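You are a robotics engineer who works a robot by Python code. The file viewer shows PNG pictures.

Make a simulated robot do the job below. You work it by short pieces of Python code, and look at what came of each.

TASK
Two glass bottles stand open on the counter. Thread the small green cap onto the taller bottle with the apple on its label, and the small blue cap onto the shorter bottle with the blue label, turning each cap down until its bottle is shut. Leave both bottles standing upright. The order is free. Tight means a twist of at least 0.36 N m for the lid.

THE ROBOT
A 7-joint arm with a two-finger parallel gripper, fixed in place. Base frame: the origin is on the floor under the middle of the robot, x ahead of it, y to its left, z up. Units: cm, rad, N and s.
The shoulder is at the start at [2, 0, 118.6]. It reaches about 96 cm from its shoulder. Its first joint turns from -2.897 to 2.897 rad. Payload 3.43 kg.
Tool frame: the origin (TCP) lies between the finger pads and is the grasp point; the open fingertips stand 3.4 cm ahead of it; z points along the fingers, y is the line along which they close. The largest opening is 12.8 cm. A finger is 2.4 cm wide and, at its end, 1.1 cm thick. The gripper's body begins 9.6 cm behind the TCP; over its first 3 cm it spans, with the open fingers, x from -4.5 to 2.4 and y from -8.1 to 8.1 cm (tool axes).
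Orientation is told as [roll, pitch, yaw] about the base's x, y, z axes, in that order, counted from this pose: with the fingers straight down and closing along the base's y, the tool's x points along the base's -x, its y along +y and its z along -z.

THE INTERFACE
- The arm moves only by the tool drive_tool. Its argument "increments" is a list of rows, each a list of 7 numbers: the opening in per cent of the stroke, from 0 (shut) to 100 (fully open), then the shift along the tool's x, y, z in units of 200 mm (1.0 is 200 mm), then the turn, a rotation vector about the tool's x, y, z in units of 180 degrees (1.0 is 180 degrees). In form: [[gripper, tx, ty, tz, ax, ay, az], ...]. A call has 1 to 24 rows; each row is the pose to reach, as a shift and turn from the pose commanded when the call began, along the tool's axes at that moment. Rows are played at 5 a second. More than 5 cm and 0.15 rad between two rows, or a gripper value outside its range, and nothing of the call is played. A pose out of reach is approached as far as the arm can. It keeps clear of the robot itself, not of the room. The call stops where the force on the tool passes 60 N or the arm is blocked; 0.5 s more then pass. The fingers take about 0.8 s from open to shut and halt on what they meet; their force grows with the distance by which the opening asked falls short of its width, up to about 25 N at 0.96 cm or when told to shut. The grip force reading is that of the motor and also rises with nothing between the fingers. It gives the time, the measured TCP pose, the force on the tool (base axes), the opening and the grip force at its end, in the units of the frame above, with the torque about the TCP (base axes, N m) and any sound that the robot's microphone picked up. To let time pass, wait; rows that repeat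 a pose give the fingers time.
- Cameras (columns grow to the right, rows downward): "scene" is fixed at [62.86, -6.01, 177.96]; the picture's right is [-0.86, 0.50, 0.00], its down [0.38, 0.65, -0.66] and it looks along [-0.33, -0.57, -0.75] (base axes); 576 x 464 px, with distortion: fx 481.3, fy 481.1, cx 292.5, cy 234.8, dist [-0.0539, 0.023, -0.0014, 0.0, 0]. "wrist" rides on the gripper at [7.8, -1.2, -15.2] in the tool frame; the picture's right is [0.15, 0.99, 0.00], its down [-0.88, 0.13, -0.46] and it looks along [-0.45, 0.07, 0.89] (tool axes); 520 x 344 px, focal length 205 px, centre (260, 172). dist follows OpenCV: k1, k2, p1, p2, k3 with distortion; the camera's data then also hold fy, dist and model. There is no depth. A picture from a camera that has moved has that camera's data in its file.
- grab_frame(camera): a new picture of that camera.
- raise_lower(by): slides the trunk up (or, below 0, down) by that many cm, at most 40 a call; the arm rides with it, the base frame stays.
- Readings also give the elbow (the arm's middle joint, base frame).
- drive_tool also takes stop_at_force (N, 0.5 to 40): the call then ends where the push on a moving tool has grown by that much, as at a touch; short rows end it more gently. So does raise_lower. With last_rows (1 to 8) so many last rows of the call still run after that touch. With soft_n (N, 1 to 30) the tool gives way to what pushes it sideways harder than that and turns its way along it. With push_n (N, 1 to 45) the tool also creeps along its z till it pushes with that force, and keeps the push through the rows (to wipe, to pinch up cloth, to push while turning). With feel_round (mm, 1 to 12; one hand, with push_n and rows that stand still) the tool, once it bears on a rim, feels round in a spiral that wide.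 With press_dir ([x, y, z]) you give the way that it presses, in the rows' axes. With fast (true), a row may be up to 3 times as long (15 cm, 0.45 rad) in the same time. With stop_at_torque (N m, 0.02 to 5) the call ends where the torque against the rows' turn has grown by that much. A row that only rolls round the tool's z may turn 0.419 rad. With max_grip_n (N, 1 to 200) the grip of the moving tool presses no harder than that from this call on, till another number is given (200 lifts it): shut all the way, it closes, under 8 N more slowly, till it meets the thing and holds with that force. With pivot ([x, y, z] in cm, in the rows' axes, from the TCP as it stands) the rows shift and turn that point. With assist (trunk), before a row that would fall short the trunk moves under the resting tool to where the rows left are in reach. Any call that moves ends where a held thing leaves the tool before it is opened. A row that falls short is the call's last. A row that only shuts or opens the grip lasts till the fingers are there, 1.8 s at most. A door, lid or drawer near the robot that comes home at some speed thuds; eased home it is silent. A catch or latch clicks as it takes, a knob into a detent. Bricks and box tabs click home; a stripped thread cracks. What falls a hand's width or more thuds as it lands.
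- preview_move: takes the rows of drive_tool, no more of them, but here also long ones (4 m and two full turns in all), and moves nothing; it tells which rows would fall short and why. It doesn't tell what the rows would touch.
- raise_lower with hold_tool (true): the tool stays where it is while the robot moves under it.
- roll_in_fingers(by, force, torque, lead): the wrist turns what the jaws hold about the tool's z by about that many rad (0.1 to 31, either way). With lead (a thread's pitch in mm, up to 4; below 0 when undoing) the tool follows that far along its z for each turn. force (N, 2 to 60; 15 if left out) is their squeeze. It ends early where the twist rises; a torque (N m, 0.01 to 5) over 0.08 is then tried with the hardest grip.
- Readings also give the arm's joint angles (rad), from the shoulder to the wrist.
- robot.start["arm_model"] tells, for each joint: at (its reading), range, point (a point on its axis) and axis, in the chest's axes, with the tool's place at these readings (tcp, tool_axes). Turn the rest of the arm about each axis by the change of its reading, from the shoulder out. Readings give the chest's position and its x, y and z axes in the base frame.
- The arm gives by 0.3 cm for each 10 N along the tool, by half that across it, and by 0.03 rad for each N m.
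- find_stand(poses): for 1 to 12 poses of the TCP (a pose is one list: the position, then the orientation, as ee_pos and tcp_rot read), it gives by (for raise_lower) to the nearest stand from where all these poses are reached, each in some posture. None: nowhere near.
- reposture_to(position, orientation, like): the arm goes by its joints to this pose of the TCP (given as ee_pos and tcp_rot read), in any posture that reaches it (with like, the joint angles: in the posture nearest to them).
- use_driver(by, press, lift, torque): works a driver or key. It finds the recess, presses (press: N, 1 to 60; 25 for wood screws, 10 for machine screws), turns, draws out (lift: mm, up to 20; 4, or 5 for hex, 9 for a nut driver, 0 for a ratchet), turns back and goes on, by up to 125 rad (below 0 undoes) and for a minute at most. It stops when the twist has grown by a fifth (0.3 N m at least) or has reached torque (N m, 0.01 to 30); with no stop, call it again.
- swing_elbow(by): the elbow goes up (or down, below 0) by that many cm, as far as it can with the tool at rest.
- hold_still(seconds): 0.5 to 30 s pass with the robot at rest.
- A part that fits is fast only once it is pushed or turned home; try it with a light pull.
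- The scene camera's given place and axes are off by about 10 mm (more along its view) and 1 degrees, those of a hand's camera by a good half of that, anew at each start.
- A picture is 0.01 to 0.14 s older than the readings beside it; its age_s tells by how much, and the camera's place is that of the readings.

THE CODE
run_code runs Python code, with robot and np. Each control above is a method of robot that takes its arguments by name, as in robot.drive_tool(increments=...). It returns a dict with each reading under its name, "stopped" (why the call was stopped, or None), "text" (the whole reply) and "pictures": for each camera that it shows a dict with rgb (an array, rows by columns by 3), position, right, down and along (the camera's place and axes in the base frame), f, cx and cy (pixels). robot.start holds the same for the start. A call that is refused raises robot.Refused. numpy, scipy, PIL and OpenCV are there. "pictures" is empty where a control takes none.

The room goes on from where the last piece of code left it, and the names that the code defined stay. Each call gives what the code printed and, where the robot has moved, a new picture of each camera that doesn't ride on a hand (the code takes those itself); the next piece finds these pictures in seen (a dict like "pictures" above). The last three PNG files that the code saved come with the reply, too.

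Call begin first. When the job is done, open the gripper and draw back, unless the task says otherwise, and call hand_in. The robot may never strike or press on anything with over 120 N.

Request:
begin()

```text
The code runs in /workdir/runs/start0.
time: 0.0
ee_pos: [-0.19, -43.96, 129.55]
tcp_rot: [0.001, -0.001, 0.0]
ft_force: [-0.7, -0.3, 0.0]
torque: [0.04, -0.03, 0.04]
opening: 12.79
grip_force: 0.0
joint angles: [1.595, 0.147, -0.031, 1.499, 0.005, 1.496, -1.627]
elbow: [1.79, -8.74, 153.56]
trunk travel left (down, up): [-25.0, 7.4]
chest position: [-0.07, 0.08, 118.63]
chest axes: [[1.0, 0.0, 0.0], [0.0, 1.0, 0.0], [0.0, 0.0, 1.0]]
at 0 s; pictures: scene
```

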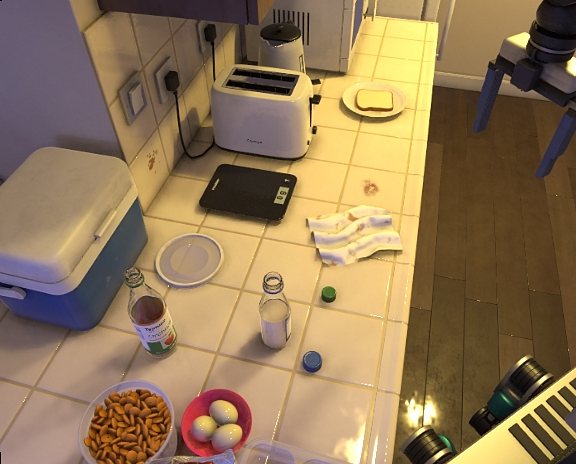

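```python
import json
from PIL import Image
def show(d, depth=0):
    for k,v in d.items():
        if isinstance(v, dict):
            print(' '*depth+k+':'); show(v, depth+2)
        elif isinstance(v, np.ndarray) and v.size>20:
            print(' '*depth+k, v.shape)
        else:
            print(' '*depth+k, v)
show(robot.start)
r = robot.grab_frame(camera='wrist'); show(r)
Image.fromarray(r['pictures']['wrist']['rgb']).resize((1040,688),Image.LANCZOS).save('w.png')
r = robot.grab_frame(camera='scene'); show(r)
Image.fromarray(r['pictures']['scene']['rgb']).resize((1728,1392),Image.LANCZOS).save('s.png')
```

```text
stopped None
text time: 0.0
ee_pos: [-0.19, -43.96, 129.55]
tcp_rot: [0.001, -0.001, 0.0]
ft_force: [-0.7, -0.3, 0.0]
torque: [0.04, -0.03, 0.04]
opening: 12.79
grip_force: 0.0
joint angles: [1.595, 0.147, -0.031, 1.499, 0.005, 1.496, -1.627]
elbow: [1.79, -8.74, 153.56]
trunk travel left (down, up): [-25.0, 7.4]
chest position: [-0.07, 0.08, 118.63]
chest axes: [[1.0, 0.0, 0.0], [0.0, 1.0, 0.0], [0.0, 0.0, 1.0]]
time 0.0
ee_pos [-0.19, -43.96, 129.55]
tcp_rot [0.001, -0.001, 0.0]
ft_force [-0.7, -0.3, 0.0]
torque [0.04, -0.03, 0.04]
opening 12.79
grip_force 0.0
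joint angles [1.595, 0.147, -0.031, 1.499, 0.005, 1.496, -1.627]
elbow [1.79, -8.74, 153.56]
trunk travel left (down, up) [-25.0, 7.4]
chest position [-0.07, 0.08, 118.63]
chest axes [[1.0, 0.0, 0.0], [0.0, 1.0, 0.0], [0.0, 0.0, 1.0]]
pictures:
  scene:
    position [ 62.86  -6.01 177.96]
    right [-0.8646  0.5025  0.    ]
    down [ 0.3784  0.651  -0.658 ]
    along [-0.3307 -0.5689 -0.753 ]
    f 481.3
    cx 292.5
    cy 234.8
    fy 481.1
    dist [-0.0539  0.023  -0.0014  0.      0.    ]
    model radial
    age_s 0.018
    rgb (464, 576, 3)
  wrist:
    position [ -7.95 -45.21 144.62]
    right [-1.451e-01  9.894e-01 -4.000e-04]
    down [0.8801 0.1293 0.4567]
    along [ 0.4519  0.0659 -0.8896]
    f 205.4
    cx 260.0
    cy 172.0
    age_s 0.024
    rgb (344, 520, 3)
arm_model:
  at [1.59558, 0.14713, -0.03072, 1.49924, 0.00454, 1.4954, -1.6263]
  range [[-2.86234, 2.86234], [-1.46608, 2.05949], [-2.56563, 2.56563], [0.03491, 2.56563], [-2.86234, 2.86234], [-2.00713, 2.00713], [-3.00197, 3.00197]]
  point [[2.0, 0.0, -15.0], [2.0, 0.0, 0.0], [1.96, -1.58, 10.68], [1.67, -8.83, 35.08], [1.05, -20.25, 37.83], [-0.26, -43.95, 36.04], [-0.26, -43.95, 29.04]]
  axis [[0.0, 0.0, -1.0], [0.9997, -0.0248, 0.0], [-0.0036, -0.1465, 0.9892], [0.9985, -0.0551, -0.0045], [-0.0552, -0.9956, -0.0754], [0.9985, -0.0554, 0.0], [0.0, 0.0, -1.0]]
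  slides [False, False, False, False, False, False, False]
  tcp [-0.26, -43.95, 10.94]
  tool_axes [[-1.0, 0.0, 0.0], [0.0, 1.0, 0.0], [0.0, 0.0, -1.0]]
stopped None
text taken
taken 
pictures:
  wrist:
    position [ -7.95 -45.21 144.62]
    right [-1.451e-01  9.894e-01 -4.000e-04]
    down [0.8801 0.1293 0.4567]
    along [ 0.4519  0.0659 -0.8896]
    f 205.4
    cx 260.0
    cy 172.0
    age_s 0.024
    rgb (344, 520, 3)
stopped None
text taken
taken 
pictures:
  scene:
    position [ 62.86  -6.01 177.96]
    right [-0.8646  0.5025  0.    ]
    down [ 0.3784  0.651  -0.658 ]
    along [-0.3307 -0.5689 -0.753 ]
    f 481.3
    cx 292.5
    cy 234.8
    fy 481.1
    dist [-0.0539  0.023  -0.0014  0.      0.    ]
    model radial
    age_s 0.018
    rgb (464, 576, 3)
at 0 s; pictures: w.png, s.png
```

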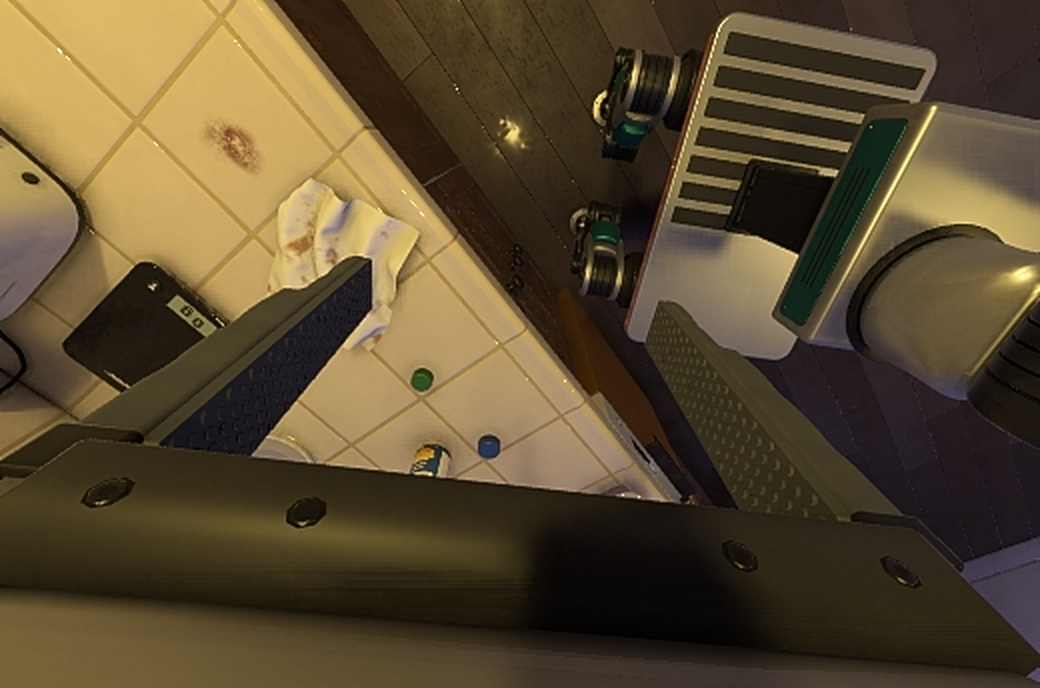

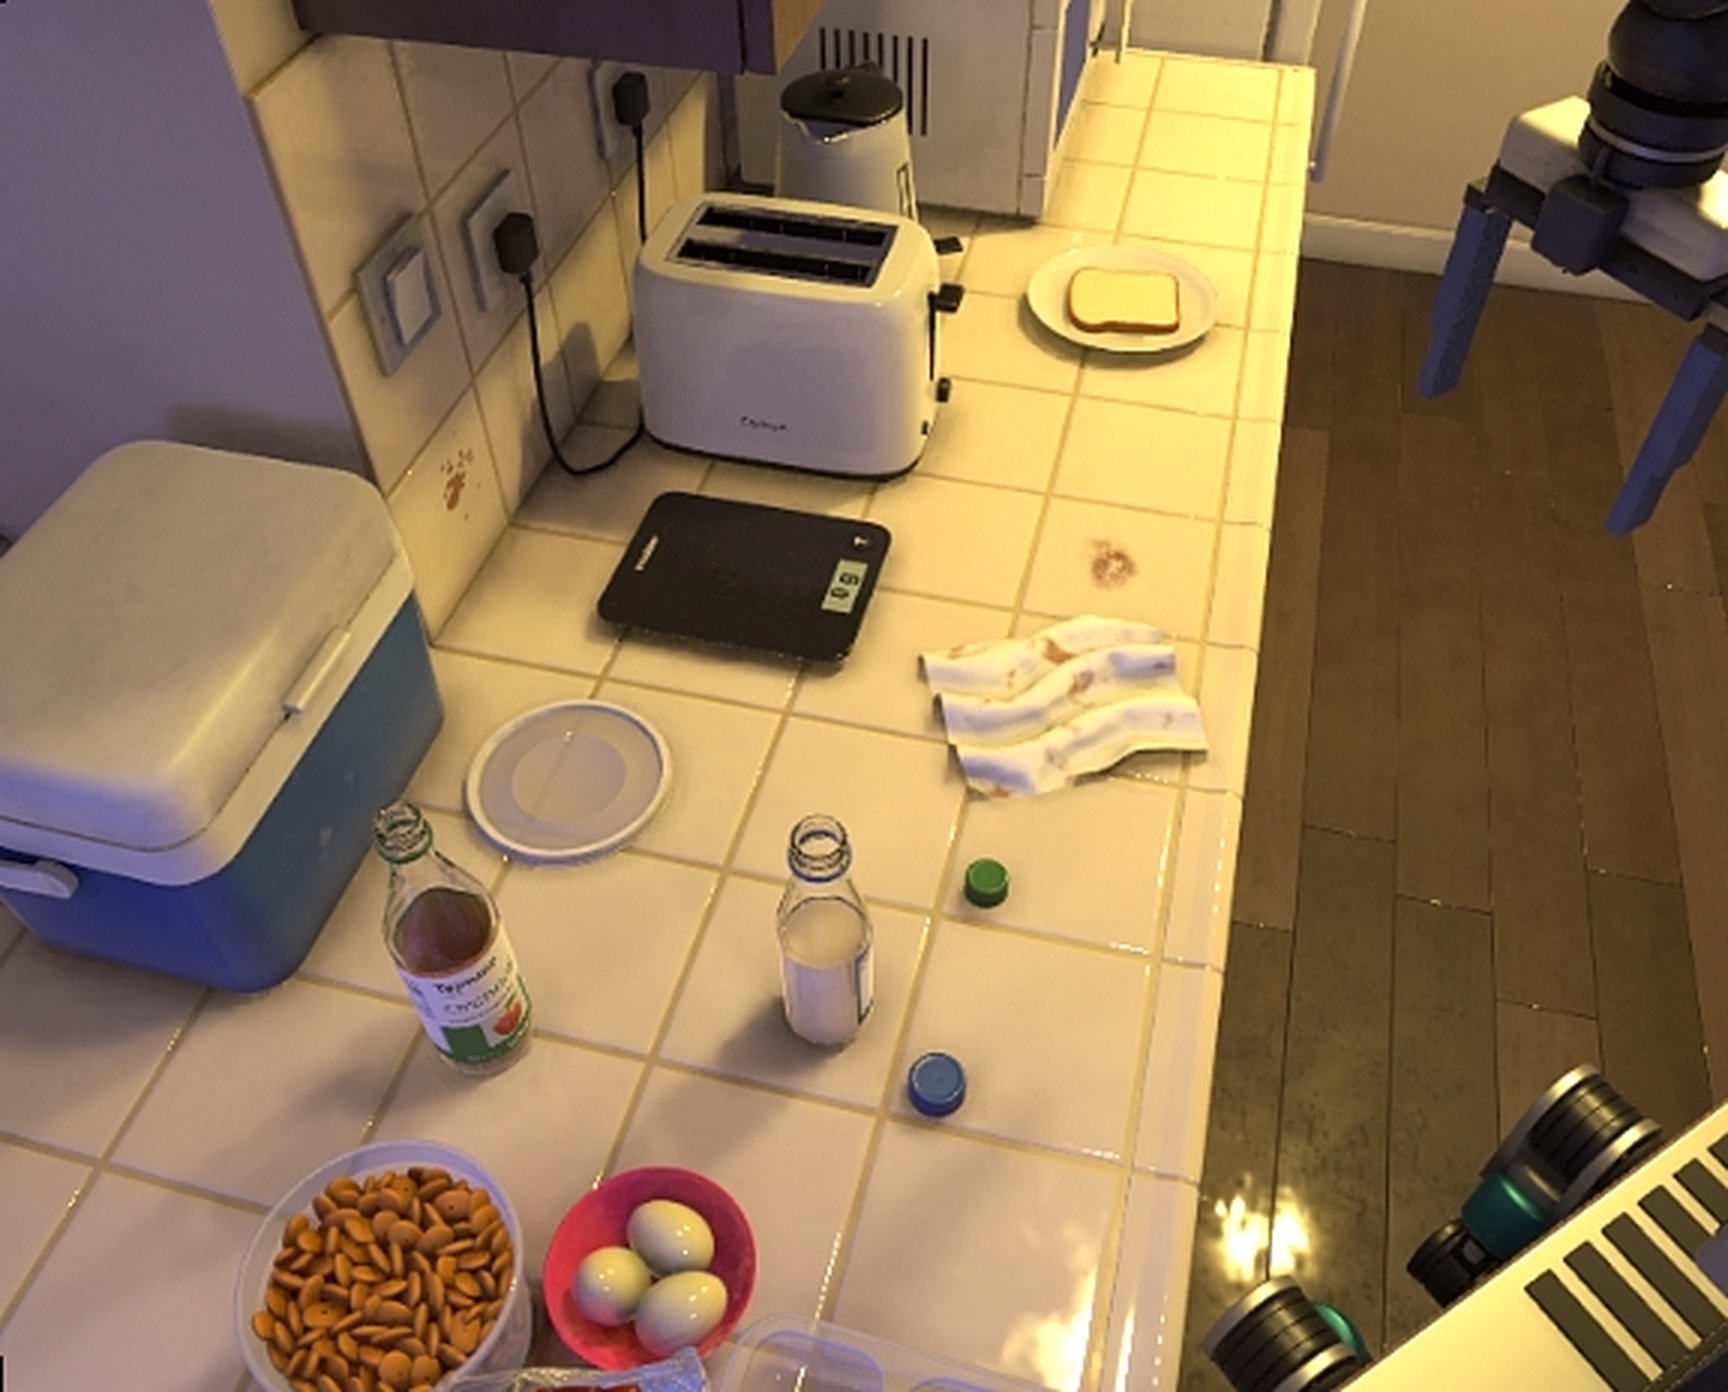

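```python
import cv2
from scipy.spatial.transform import Rotation as Rot
R0=np.diag([-1.,1,-1])
def RT(rpy): return Rot.from_euler('xyz',rpy).as_matrix()@R0
def rpy_of(R): return Rot.from_matrix(R@R0.T).as_euler('xyz')
def camR(c): return np.array([c['right'],c['down'],c['along']],float).T
def ray(c,u,v):
    K=np.array([[c['f'],0,c['cx']],[0,c.get('fy',c['f']),c['cy']],[0,0,1.]])
    d=np.array(c.get('dist',np.zeros(5)),float)
    p=cv2.undistortPoints(np.array([[[u,v]]],float),K,d)[0,0]
    w=camR(c)@np.array([p[0],p[1],1.]); return np.array(c['position'],float), w/np.linalg.norm(w)
def proj(c,P):
    P=np.atleast_2d(np.array(P,float))
    K=np.array([[c['f'],0,c['cx']],[0,c.get('fy',c['f']),c['cy']],[0,0,1.]])
    d=np.array(c.get('dist',np.zeros(5)),float)
    Q=(P-np.array(c['position']))@camR(c)
    return cv2.projectPoints(Q,np.zeros(3),np.zeros(3),K,d)[0][:,0]
def tri(rays):
    A=np.zeros((3,3));b=np.zeros(3)
    for o,d in rays:
        M=np.eye(3)-np.outer(d,d);A+=M;b+=M@o
    P=np.linalg.solve(A,b)
    return P,[round(float(np.linalg.norm(np.cross(P-o,d))),2) for o,d in rays]
def onz(c,u,v,z):
    o,d=ray(c,u,v); return o+d*(z-o[2])/d[2]
np.set_printoptions(precision=3,suppress=True)
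S0=robot.start['pictures']['scene'];W0=robot.start['pictures']['wrist']
print('green',tri([ray(S0,987/3-.33,882/3-.33),ray(W0,422/2-.25,380/2-.25)]))
print('blue',tri([ray(S0,937/3-.33,1083/3-.33),ray(W0,489/2-.25,447/2-.25)]))
print('stain',tri([ray(S0,1111/3-.33,565/3-.33),ray(W0,233/2-.25,146/2-.25)]))
for z in (88,90,92):
    print(z,onz(S0,828/3,1010/3,z),onz(S0,485/3,1035/3,z))
Image.fromarray(S0['rgb'][250:400,110:350]).resize((1440,900),Image.LANCZOS).save('s.png')
```

```text
green (array([ 26.717, -54.149,  91.338]), [1.15, 1.15])
blue (array([ 38.252, -42.569,  91.314]), [1.24, 1.24])
stain (array([ -1.942, -77.633,  90.246]), [1.15, 1.15])
88 [ 40.634 -51.139  88.   ] [ 62.204 -61.3    88.   ]
90 [ 41.128 -50.136  90.   ] [ 62.218 -60.07   90.   ]
92 [ 41.622 -49.133  92.   ] [ 62.233 -58.841  92.   ]
at 0 s; pictures: s.png
```

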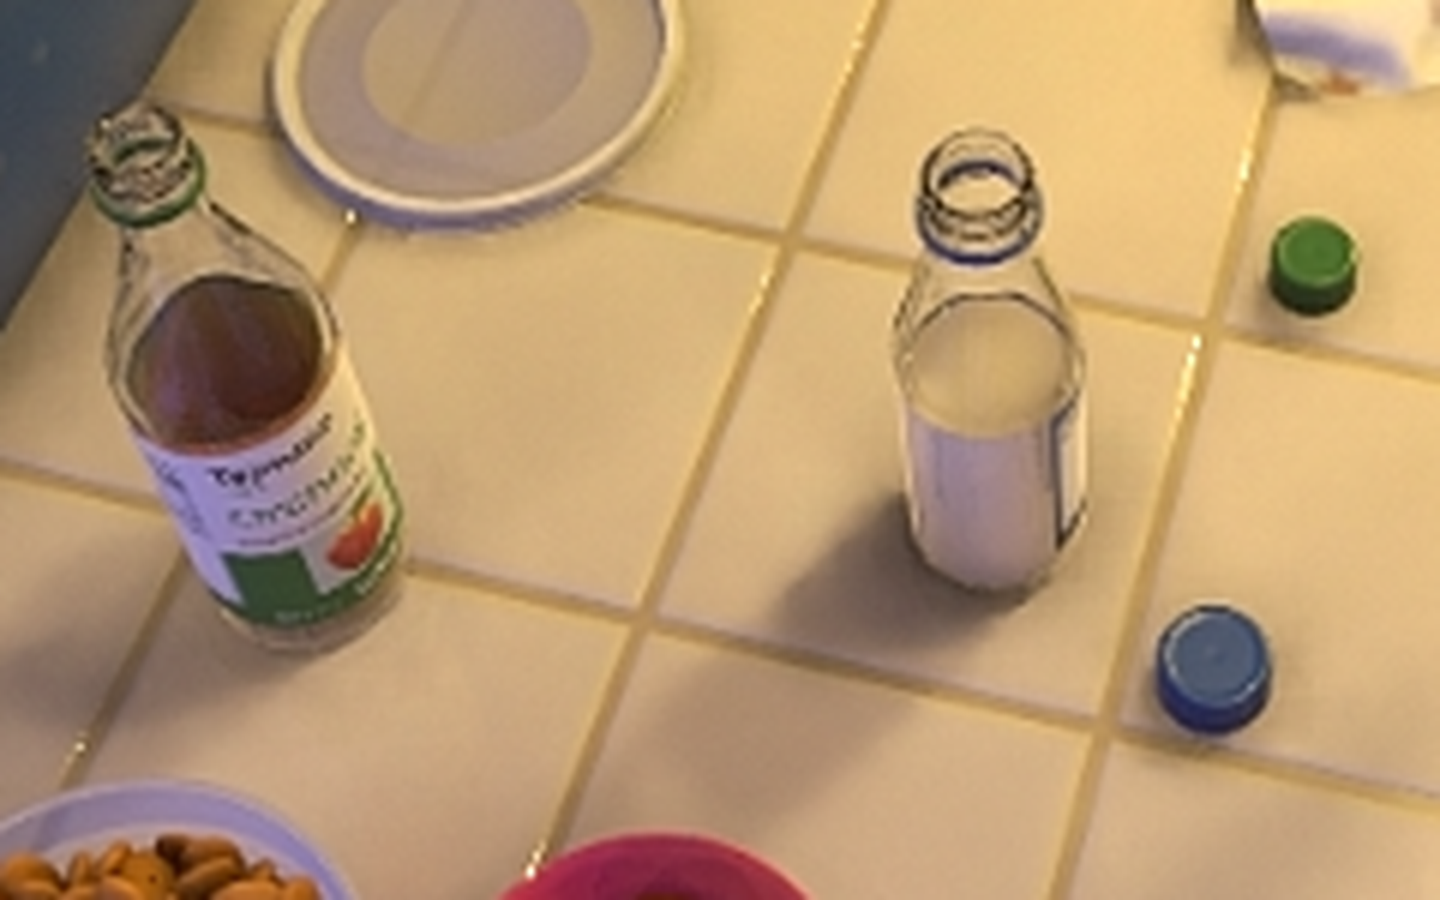

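```python
ST={'last':robot.start,'g':100.}
def upd(r):
    if 'ee_pos' in r: ST['last']=r
    return r
def pose():
    r=ST['last']; return np.array(r['ee_pos'],float),RT(r['tcp_rot'])
def brief(r):
    print({k:r.get(k) for k in ('time','ee_pos','tcp_rot','ft_force','torque','opening','grip_force','joint angles','stopped')})
    known=('time','ee_pos','tcp_rot','ft_force','torque','opening','grip_force','joint angles','elbow','trunk travel','chest')
    for l in r['text'].split('\n'):
        if not l.startswith(known): print('  >>',l)
def rows_to(p,R,g=None,step=3.5,astep=0.12,frm=None,nmin=1):
    p0,Rc=pose() if frm is None else frm
    g=ST['g'] if g is None else g
    d=Rc.T@(np.array(p,float)-p0); rv=Rot.from_matrix(Rc.T@R).as_rotvec()
    n=max(nmin,int(np.ceil(np.linalg.norm(d)/step)),int(np.ceil(np.linalg.norm(rv)/astep)))
    return [[g]+list(d*k/n/20)+list(rv*k/n/np.pi) for k in range(1,n+1)]
def move(p,R=None,g=None,step=3.5,astep=0.12,quiet=False,nmin=1,**kw):
    if R is None: R=pose()[1]
    if g is not None: ST['g']=g
    for it in range(8):
        rows=rows_to(p,R,g,step,astep,nmin=nmin)
        r=upd(robot.drive_tool(increments=[[float(x) for x in q] for q in rows[:24]],**kw))
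        if len(rows)<=24 or r['stopped']: break
    if not quiet or r['stopped']: brief(r)
    return r
def grip(g,n=1,**kw):
    ST['g']=g
    r=upd(robot.drive_tool(increments=[[g,0,0,0,0,0,0]]*n,**kw)); brief(r); return r
def prev(p,R):
    rows=rows_to(p,R,step=10,astep=0.4)
    print(robot.preview_move(increments=[[float(x) for x in q] for q in rows])['text'])
SH={}
def snap(name,cam='wrist',scale=2,save=True):
    c=robot.grab_frame(camera=cam)['pictures'][cam]
    c=dict(c); c['tp'],c['tR']=pose(); SH[name]=c
    if save:
        im=Image.fromarray(c['rgb']); im.resize((im.width*scale,im.height*scale),Image.LANCZOS).save(name+'.png')
    return c
def crop(c,u,v,w=40,s=8,name='c.png',h=None):
    h=h or w
    im=Image.fromarray(c['rgb']).crop((int(u-w),int(v-h),int(u+w),int(v+h))).resize((2*w*s,2*h*s),Image.BICUBIC)
    if name: im.save(name)
    return im
for P in ([62,-60,111],[41,-50,107],[27,-54,93],[38,-42,93]):
    print(P,robot.find_stand(poses=[P+[0,0,0]])['text'])
prev([30,-48,125],RT([0,0,0]))
r=move([30,-48,125],RT([0,0,0]))
snap('a1')
```

```text
[62, -60, 111] by: None
[41, -50, 107] by: 0.0
[27, -54, 93] by: 0.0
[38, -42, 93] by: 0.0
every row is in reach
{'time': 2.5, 'ee_pos': [29.98, -48.02, 125.07], 'tcp_rot': [0.003, 0.001, 0.0], 'ft_force': [-0.7, -0.5, -0.3], 'torque': [0.0, 0.02, -0.01], 'opening': 12.79, 'grip_force': 0.0, 'joint angles': [1.112, 0.506, 0.117, 1.122, -0.058, 1.518, -1.005], 'stopped': None}
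  >> joints allow a turn about the tool's z of: [4.363, -2.269]
at 2 s; pictures: scene, a1.png
```

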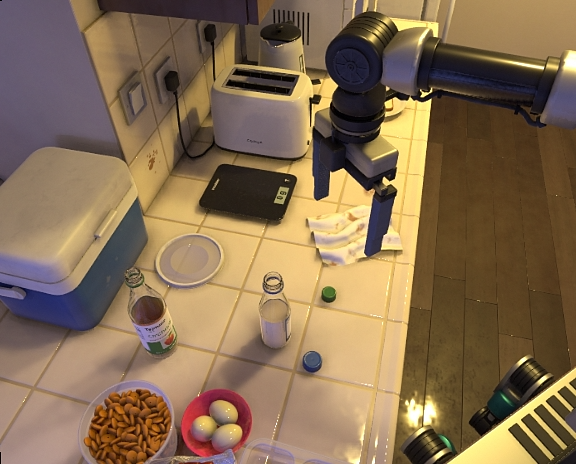

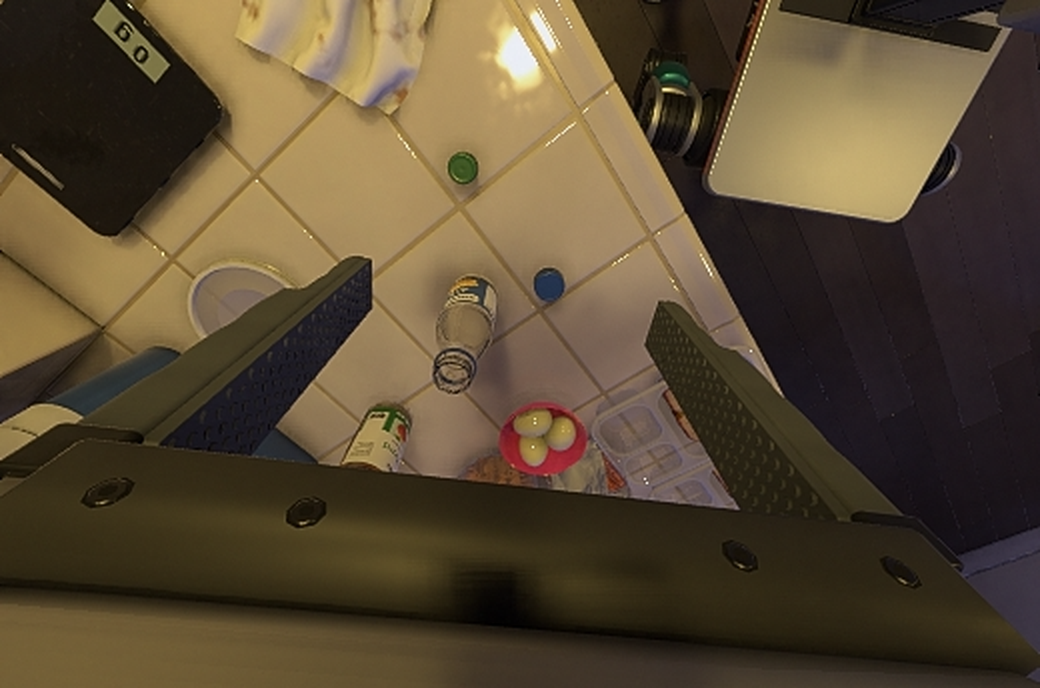

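```python
move([42,-48,120],RT([0,0,0]),quiet=True); snap('a2')
move([40,-46,120],RT([0,0,-1.5]),quiet=True); snap('a3')
r=move([36,-48,120],RT([0,0,-3.0])); snap('a4')
```

```text
{'time': 10.2, 'ee_pos': [35.91, -48.06, 119.99], 'tcp_rot': [0.001, 0.0, -3.0], 'ft_force': [0.4, 0.0, -0.1], 'torque': [0.0, 0.02, 0.01], 'opening': 12.79, 'grip_force': 0.0, 'joint angles': [0.735, 0.635, -0.4, 1.087, 0.236, 1.457, 1.909], 'stopped': None}
  >> joints allow a turn about the tool's z of: [1.222, -5.236]
at 10 s; pictures: scene, a2.png, a3.png, a4.png
```

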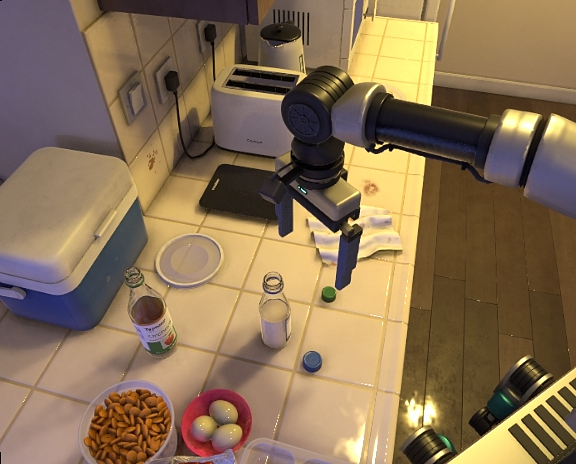

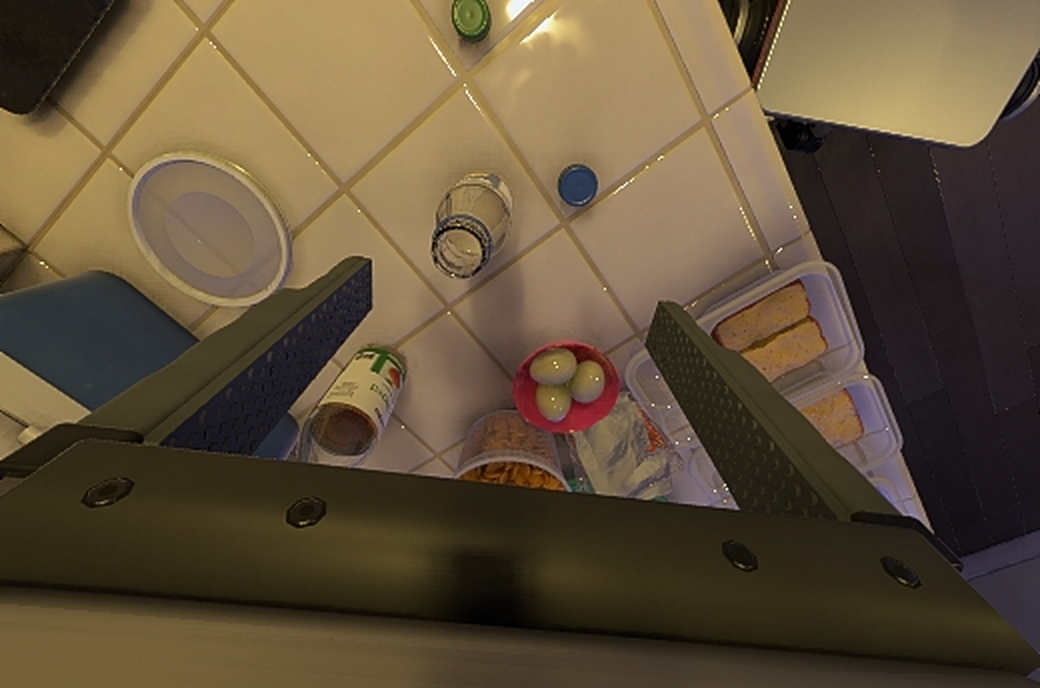

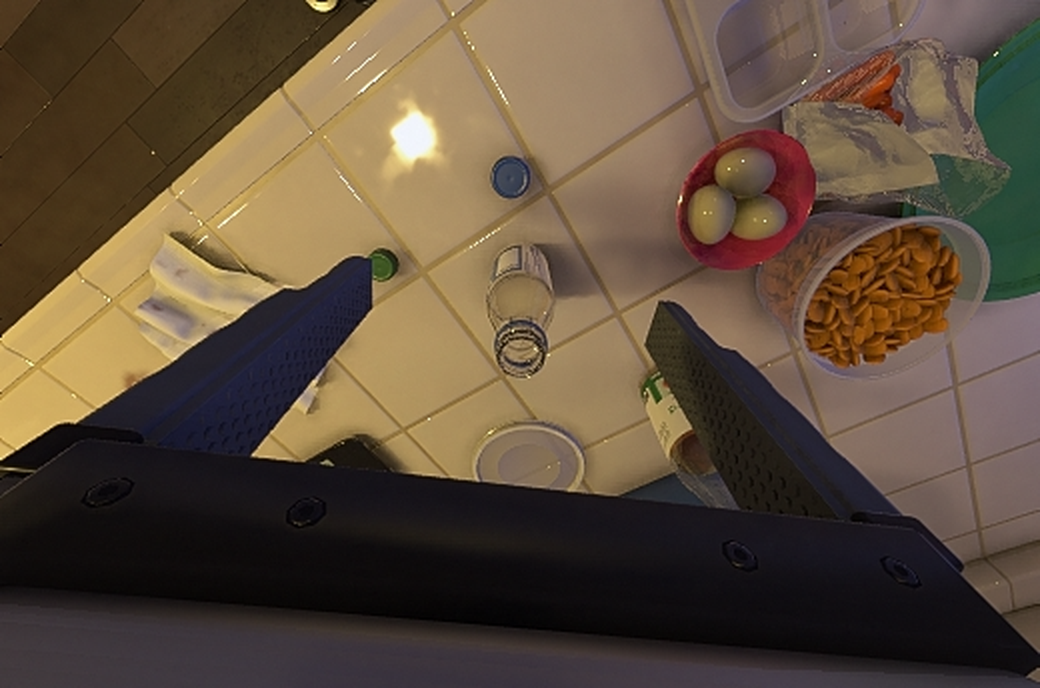

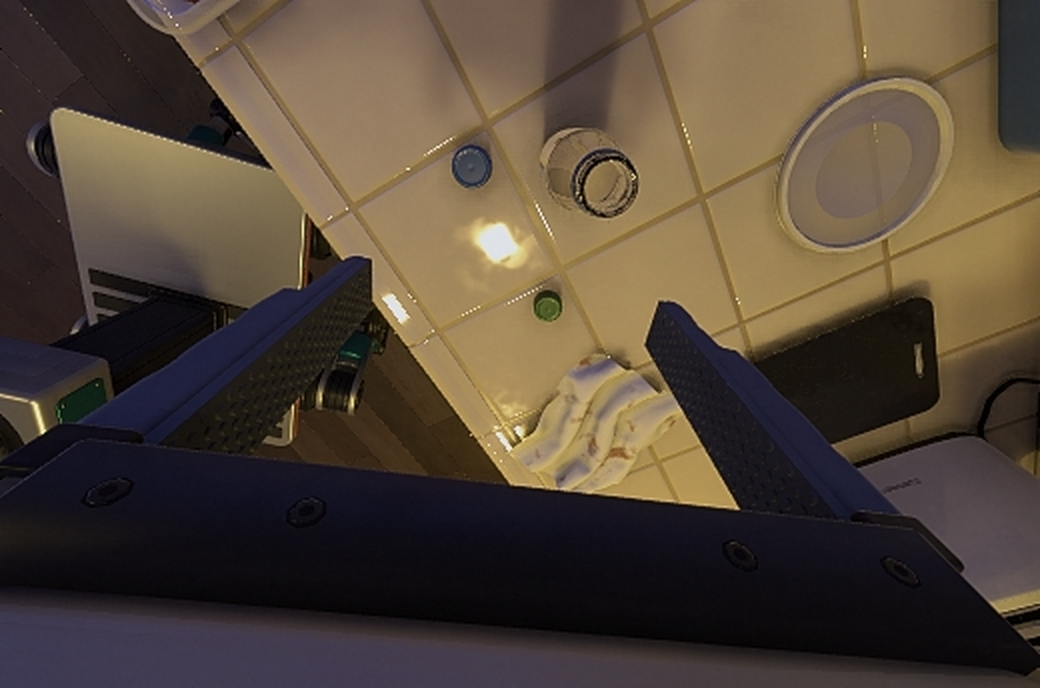

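```python
from scipy.optimize import least_squares
from scipy.ndimage import map_coordinates, gaussian_filter
SH['s0']=dict(S0)
obs={'a2':{(0,0):(461,77),(1,0):(563,222),(0,1):(342,188),(1,1):(447,308),(-1,1):(205,30),(-1,2):(105,152),(1,-1):(706,120)},
'a3':{(0,0):(420,271),(1,0):(547,190),(0,1):(503,375),(1,1):(617,313),(0,-1):(313,131),(1,-1):(453,20),(2,0):(700,90)},
'a4':{(0,0):(562,268),(1,0):(487,122),(0,1):(702,197),(1,1):(646,27),(0,-1):(440,330),(1,-1):(354,207),(-1,1):(742,322),(-1,2):(886,260)},
'a1':{(0,0):(459,206),(1,0):(537,310),(-1,1):(255,175),(-1,2):(170,260),(1,-1):(650,237),(0,-1):(582,110),(2,0):(603,392)},
's0':{(0,0):(935,915),(1,0):(885,1112),(0,1):(723,873),(1,1):(652,1058),(-1,1):(787,714),(-1,2):(600,680),(0,-1):(1160,958),(1,-1):(1126,1162),(-2,0):(1018,610),(-3,0):(1048,493),(2,3):(103,1165)}}
OB={n:{k:(np.array(v)+.5)/(3 if n=='s0' else 2)-.5 for k,v in o.items()} for n,o in obs.items()}
CAL={'w':np.zeros(7),'s':np.zeros(7)}
def cor(c,cal=None):
    cal=cal or CAL
    x=cal['s'] if 'dist' in c and c['f']>400 else cal['w']
    R=camR(c); U,_,Vt=np.linalg.svd(R); R=U@Vt
    R2=R@Rot.from_rotvec(x[3:6]).as_matrix()
    d=dict(c); d['position']=np.array(c['position'])+R@x[:3]; d['right'],d['down'],d['along']=R2.T
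    d['cx']=c['cx']+x[6]; d['cy']=c['cy']+x[6]
    return d
def gridP(g,i,j):
    e1=np.array([np.cos(g[3]),np.sin(g[3]),0]); e2=np.array([np.sin(g[3]),-np.cos(g[3]),0])
    return g[:3]+e1*i*g[4]+e2*(j*g[5] if j>=0 else j*g[6])
def fitcal(OB):
    def res(x):
        cal={'w':np.r_[x[7:13],-.5],'s':np.r_[x[13:19],-.5]}; out=[]
        for n,o in OB.items():
            c=cor(SH[n],cal)
            out+=list((proj(c,[gridP(x[:7],*k) for k in o])-np.array(list(o.values()))).ravel()/0.3)
        out+=list(x[7:10]/0.6)+list(x[10:13]/0.01)+list(x[13:16]/1.2)+list(x[16:19]/0.02)
        return np.array(out)
    s=least_squares(res,np.r_[30,-53,90,0.7,15,15,15,np.zeros(12)],loss='soft_l1')
    CAL['w']=np.r_[s.x[7:13],-.5];CAL['s']=np.r_[s.x[13:19],-.5]
    print(s.x[:7],CAL,np.std(s.fun[:-12])*.3)
    print('sd',np.sqrt(np.diag(np.linalg.inv(s.jac.T@s.jac))))
    return s.x[:7]
G=fitcal(OB)
```

```text
[ 31.475 -54.498  92.208   0.799  15.598  15.656  15.716] {'w': array([-0.031,  0.98 ,  0.229, -0.001,  0.011, -0.016, -0.5  ]), 's': array([ 0.073, -0.573,  0.721,  0.012, -0.013,  0.009, -0.5  ])} 0.6828779236912877
sd [0.048 0.05  0.686 0.004 0.068 0.072 0.082 0.123 0.37  0.584 0.005 0.003
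 0.004 0.445 0.527 0.562 0.003 0.004 0.004]
at 10 s; pictures: none, as the robot has not moved
```

```python
move([28,-44,114],RT([0,0,-2.2]),quiet=True); snap('a5',save=False)
move([34,-44,124],RT([-0.35,-0.35,-0.8]),quiet=True); snap('a6')
r=move([48,-52,122],RT([-0.45,-0.5,-0.0])); snap('a7')
crop(SH['a2'],180,140,25,16,'c.png')
```

```text
{'time': 17.1, 'ee_pos': [48.03, -52.13, 121.99], 'tcp_rot': [-0.452, -0.501, 0.0], 'ft_force': [-0.3, 1.0, 0.7], 'torque': [-0.01, 0.0, -0.03], 'opening': 12.79, 'grip_force': 0.1, 'joint angles': [0.99, 0.478, 0.188, 1.407, -0.089, 0.602, -0.677], 'stopped': None}
  >> joints allow a turn about the tool's z of: [4.363, -2.793]
at 17 s; pictures: scene, a6.png, a7.png, c.png
```

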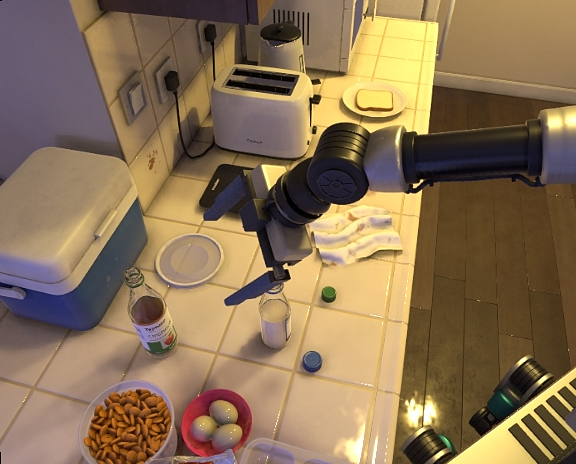

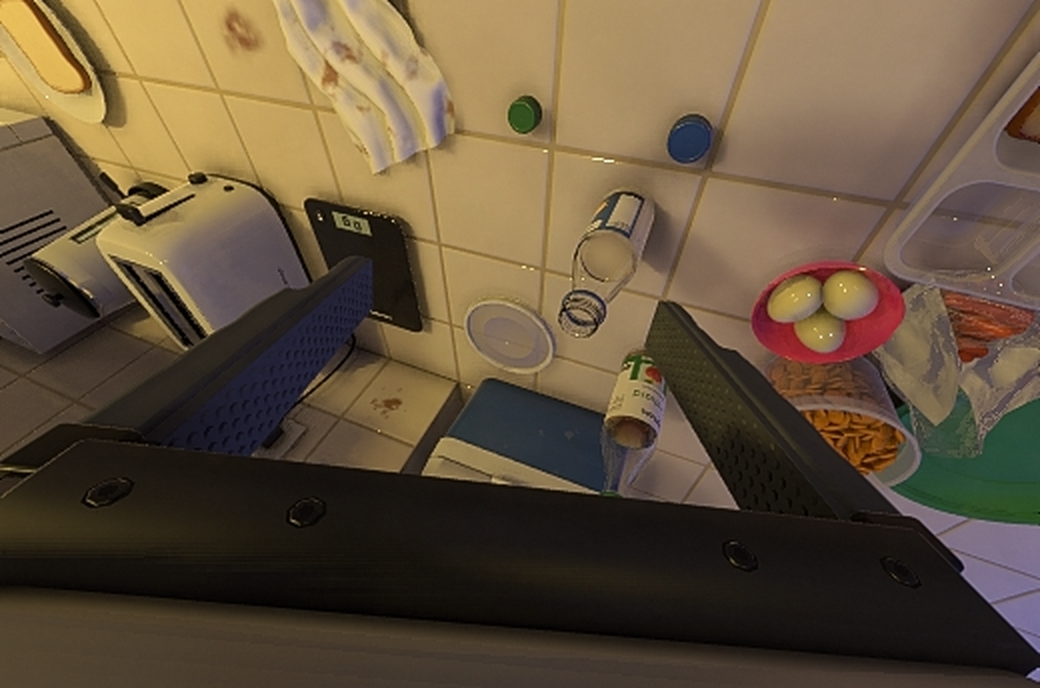

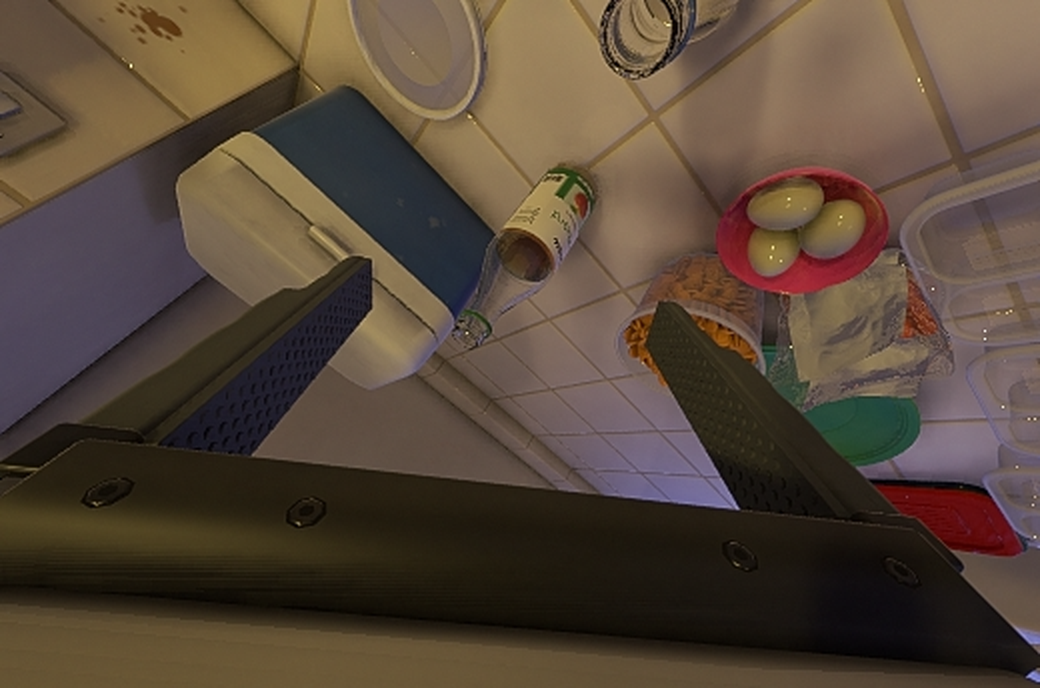

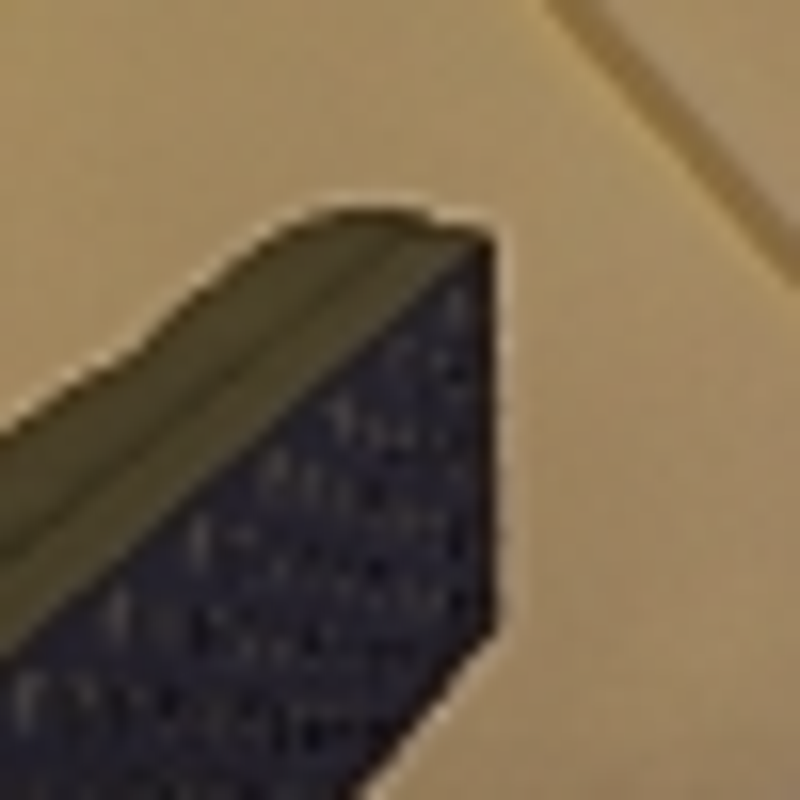

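```python
gm=np.zeros((344,520),np.uint8)
cv2.fillPoly(gm,[np.array([[0,225],[30,205],[178,122],[192,126],[192,158],[135,225],[360,248],[316,175],[326,145],[340,147],[378,172],[432,252],[465,255],[520,320],[520,344],[0,344]])],1)
def lines_obs(n,G,win=4.):
    c=cor(SH[n]); im=c['rgb'].astype(float); B=np.log(im[...,2]+im[...,1]*.5+10); H,W=B.shape
    out=[]
    for ax in (0,1):
        for k in (range(-2,3) if ax==0 else range(0,3)):
            for t in (np.arange(-0.9,2.4,.05) if ax==0 else np.arange(-2.5,2.5,.05)):
                if abs(t-round(t))<.07: continue
                ij=(k,t) if ax==0 else (t,k); ij2=(k,t+.03) if ax==0 else (t+.03,k)
                P=gridP(G,*ij)
                if (P-c['position'])@c['along']<10: continue
                p,q=proj(c,[P,gridP(G,*ij2)])
                if not(8<p[0]<W-8 and 8<p[1]<H-8): continue
                if n[0]!='s' and gm[int(p[1]),int(p[0])]: continue
                d=(q-p)/np.linalg.norm(q-p); nr=np.array([-d[1],d[0]])
                s=np.arange(-win-3,win+3.01,.25)
                pr=np.mean([map_coordinates(B,[p[1]+s*nr[1]+a*d[1],p[0]+s*nr[0]+a*d[0]],order=1,mode='nearest') for a in (-2,-1,0,1,2)],0)
                sm=gaussian_filter(pr,3); i0=12+np.argmin(sm[12:-12])
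                if i0<=12 or i0>=len(s)-13: continue
                l,rr=pr[i0-12],pr[i0+12]; dep=(l+rr)/2-sm[i0]
                if dep<.04 or dep>.45 or abs(l-rr)>.6*dep: continue
                w=np.clip(np.linspace(l,rr,25)-pr[i0-12:i0+13]-.25*dep,0,None)
                off=(w*s[i0-12:i0+13]).sum()/w.sum()
                out.append((ij,p+off*nr,nr))
    return out
names=['s0','a1','a2','a3','a4','a5','a6','a7']
FING=[([1.2,-6.4,3.4],(185.4,129.1)),([-1.2,-6.4,3.4],(185.6,153.9))]
def fit2(names,G,win):
    L={n:lines_obs(n,G,win) for n in names}
    def res(x):
        cal={'w':np.r_[x[7:13],-.5],'s':np.r_[x[13:19],-.5]}; out=[]
        for n,o in L.items():
            if not o: continue
            c=cor(SH[n],cal)
            if n[0]!='s': c['f']=c['f']+x[19]
            pp=proj(c,[gridP(x[:7],*k[0]) for k in o])
            out+=list(((pp-np.array([k[1] for k in o]))*np.array([k[2] for k in o])).sum(1)/0.3)
        out+=list(x[7:10]/0.6)+list(x[10:13]/0.01)+list(x[13:16]/1.2)+list(x[16:19]/0.02)+[x[19]/.01]
        return np.array(out)
    s=least_squares(res,np.r_[G,CAL['w'][:6],CAL['s'][:6],0],loss='cauchy')
    CAL['w']=np.r_[s.x[7:13],-.5];CAL['s']=np.r_[s.x[13:19],-.5]
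    print(s.x[:7],CAL,np.median(abs(s.fun[:-13]))*.3,{n:len(o) for n,o in L.items()})
    i=0
    for n,o in L.items():
        print(n,round(np.median(abs(s.fun[i:i+len(o)]))*.3,2),end='; '); i+=len(o)
    print()
    return s.x[:7]
for w in (6,4,3): G=fit2(names,G,w)
c=cor(SH['a2']);tp,tR=c['tp'],c['tR']
print(proj(c,[tp+tR@np.array(p) for p in ([1.2,-6.4,3.4],[-1.2,-6.4,3.4],[1.2,6.4,3.4],[-1.2,6.4,3.4])]))
print('cam in tool',tR.T@(c['position']-tp))
crop(SH['a2'],330,162,25,16,'c.png')
```

```text
[ 31.351 -54.421  91.185   0.789  15.615  15.578   9.67 ] {'w': array([-0.031,  0.16 ,  1.195, -0.007,  0.007, -0.004, -0.5  ]), 's': array([-1.202, -0.262,  1.761,  0.009,  0.001,  0.01 , -0.5  ])} 0.19757092382748112 {'s0': 280, 'a1': 227, 'a2': 228, 'a3': 215, 'a4': 211, 'a5': 166, 'a6': 268, 'a7': 117}
s0 0.08; a1 0.15; a2 0.59; a3 0.14; a4 0.27; a5 0.19; a6 0.26; a7 0.12; 
[ 31.341 -54.425  91.222   0.789  15.61   15.572  12.104] {'w': array([-0.051,  0.197,  1.17 , -0.006,  0.007, -0.004, -0.5  ]), 's': array([-1.151, -0.252,  1.768,  0.009,  0.001,  0.01 , -0.5  ])} 0.1794559463325906 {'s0': 283, 'a1': 242, 'a2': 228, 'a3': 223, 'a4': 208, 'a5': 172, 'a6': 291, 'a7': 109}
s0 0.07; a1 0.18; a2 0.49; a3 0.12; a4 0.29; a5 0.15; a6 0.24; a7 0.13; 
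[ 31.342 -54.426  91.218   0.789  15.61   15.571   7.01 ] {'w': array([-0.048,  0.187,  1.173, -0.007,  0.007, -0.004, -0.5  ]), 's': array([-1.153, -0.244,  1.769,  0.01 ,  0.001,  0.01 , -0.5  ])} 0.1724548069704728 {'s0': 282, 'a1': 242, 'a2': 227, 'a3': 220, 'a4': 206, 'a5': 169, 'a6': 280, 'a7': 106}
s0 0.07; a1 0.17; a2 0.48; a3 0.12; a4 0.29; a5 0.14; a6 0.24; a7 0.11; 
[[186.456 131.363]
 [186.691 156.601]
 [328.837 152.11 ]
 [321.223 174.986]]
cam in tool [  7.205  -1.02  -14.013]
at 17 s; pictures: c.png
```

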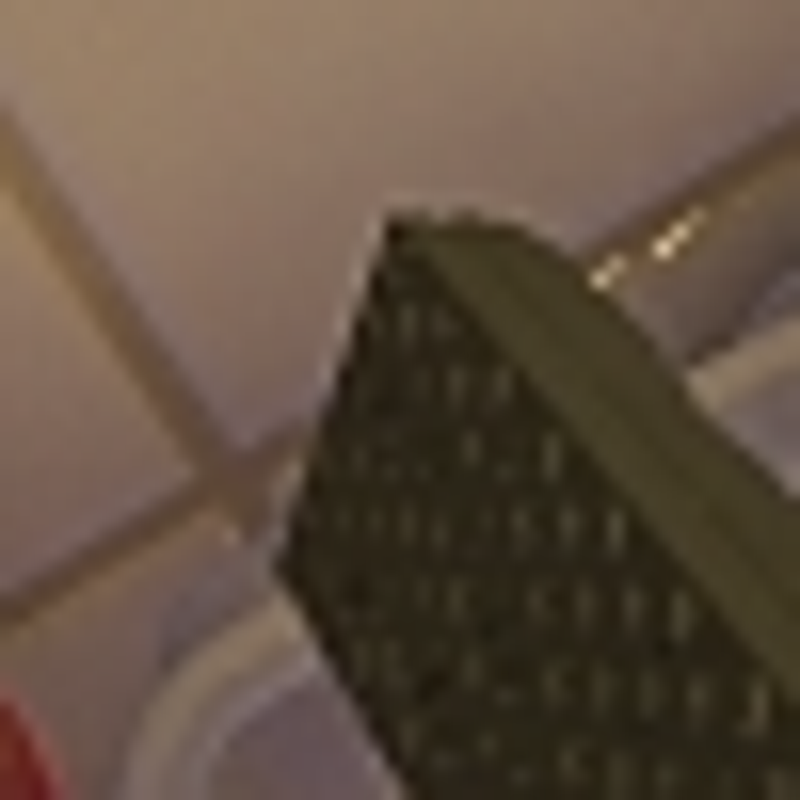

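```python
from PIL import ImageDraw
def circ(P,r,n=48):
    a=np.linspace(0,2*np.pi,n+1); return np.array(P,float)+np.c_[r*np.cos(a),r*np.sin(a),0*a]
def panel(n,P,w=24,s=8,curves=(),gain=1.3):
    c=cor(SH[n]); u,v=np.round(proj(c,[P])[0]).astype(int)
    im=Image.fromarray(np.clip(c['rgb']*gain,0,255).astype(np.uint8)).crop((u-w,v-w,u+w,v+w)).resize((2*w*s,2*w*s),Image.BICUBIC)
    d=ImageDraw.Draw(im)
    for k,cu in enumerate(curves):
        pp=(proj(c,cu)+.5-[u-w,v-w])*s
        for p in pp: d.ellipse([p[0]-1,p[1]-1,p[0]+1,p[1]+1],fill=['red','cyan','magenta','lime','white','yellow'][k%6])
    d.text((2,2),f'{n} o=({u-w},{v-w}) s={s}',fill='white')
    return im
def sheet(ims,name,cols=3):
    w,h=ims[0].size; rows=(len(ims)+cols-1)//cols
    S=Image.new('RGB',(w*cols,h*rows))
    for i,im in enumerate(ims): S.paste(im,((i%cols)*w,(i//cols)*h))
    S.save(name)
def T(d): return tri([ray(cor(SH[n]),*((np.array(p)+.5)/(3 if n=='s0' else 2)-.5)) for n,p in d.items()])
Bm,e=T({'s0':(819,840),'a1':(454,375),'a2':(460,252),'a3':(520,354),'a4':(608,187),'a6':(580,320)});print('short mouth',Bm,e)
Am,e=T({'s0':(398,820),'a7':(466,335)});print('tall mouth',Am,e)
Bc,e=T({'s0':(937,1077),'a1':(548,286),'a2':(577,186),'a3':(510,178),'a4':(471,165),'a6':(690,143)});print('blue',Bc,e)
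Gc,e=T({'s0':(987,876),'a1':(462,168),'a2':(470,17),'a4':(547,307),'a6':(523,117)});print('green',Gc,e)
sheet([panel(n,Bm,24,9,[circ(Bm,1.5)]) for n in ('s0','a1','a2','a3','a4','a6')],'p1.png')
sheet([panel(n,Bc,18,12,[circ(Bc,1.7),circ([Bc[0],Bc[1],91.2],1.7)]) for n in ('s0','a5','a2','a3','a4','a6')],'p2.png')
sheet([panel(n,Gc,18,12,[circ(Gc,1.45),circ([Gc[0],Gc[1],91.2],1.45)]) for n in ('s0','a5','a2','a1','a4','a6')],'p3.png')
```

```text
short mouth [ 41.474 -51.663 110.262] [0.03, 0.04, 0.07, 0.12, 0.08, 0.04]
tall mouth [ 61.874 -61.843 114.288] [0.08, 0.08]
blue [ 38.572 -42.982  92.876] [0.15, 0.16, 0.04, 0.08, 0.24, 0.13]
green [ 27.304 -54.239  92.85 ] [0.18, 0.12, 0.14, 0.16, 0.06]
at 17 s; pictures: p1.png, p2.png, p3.png
```

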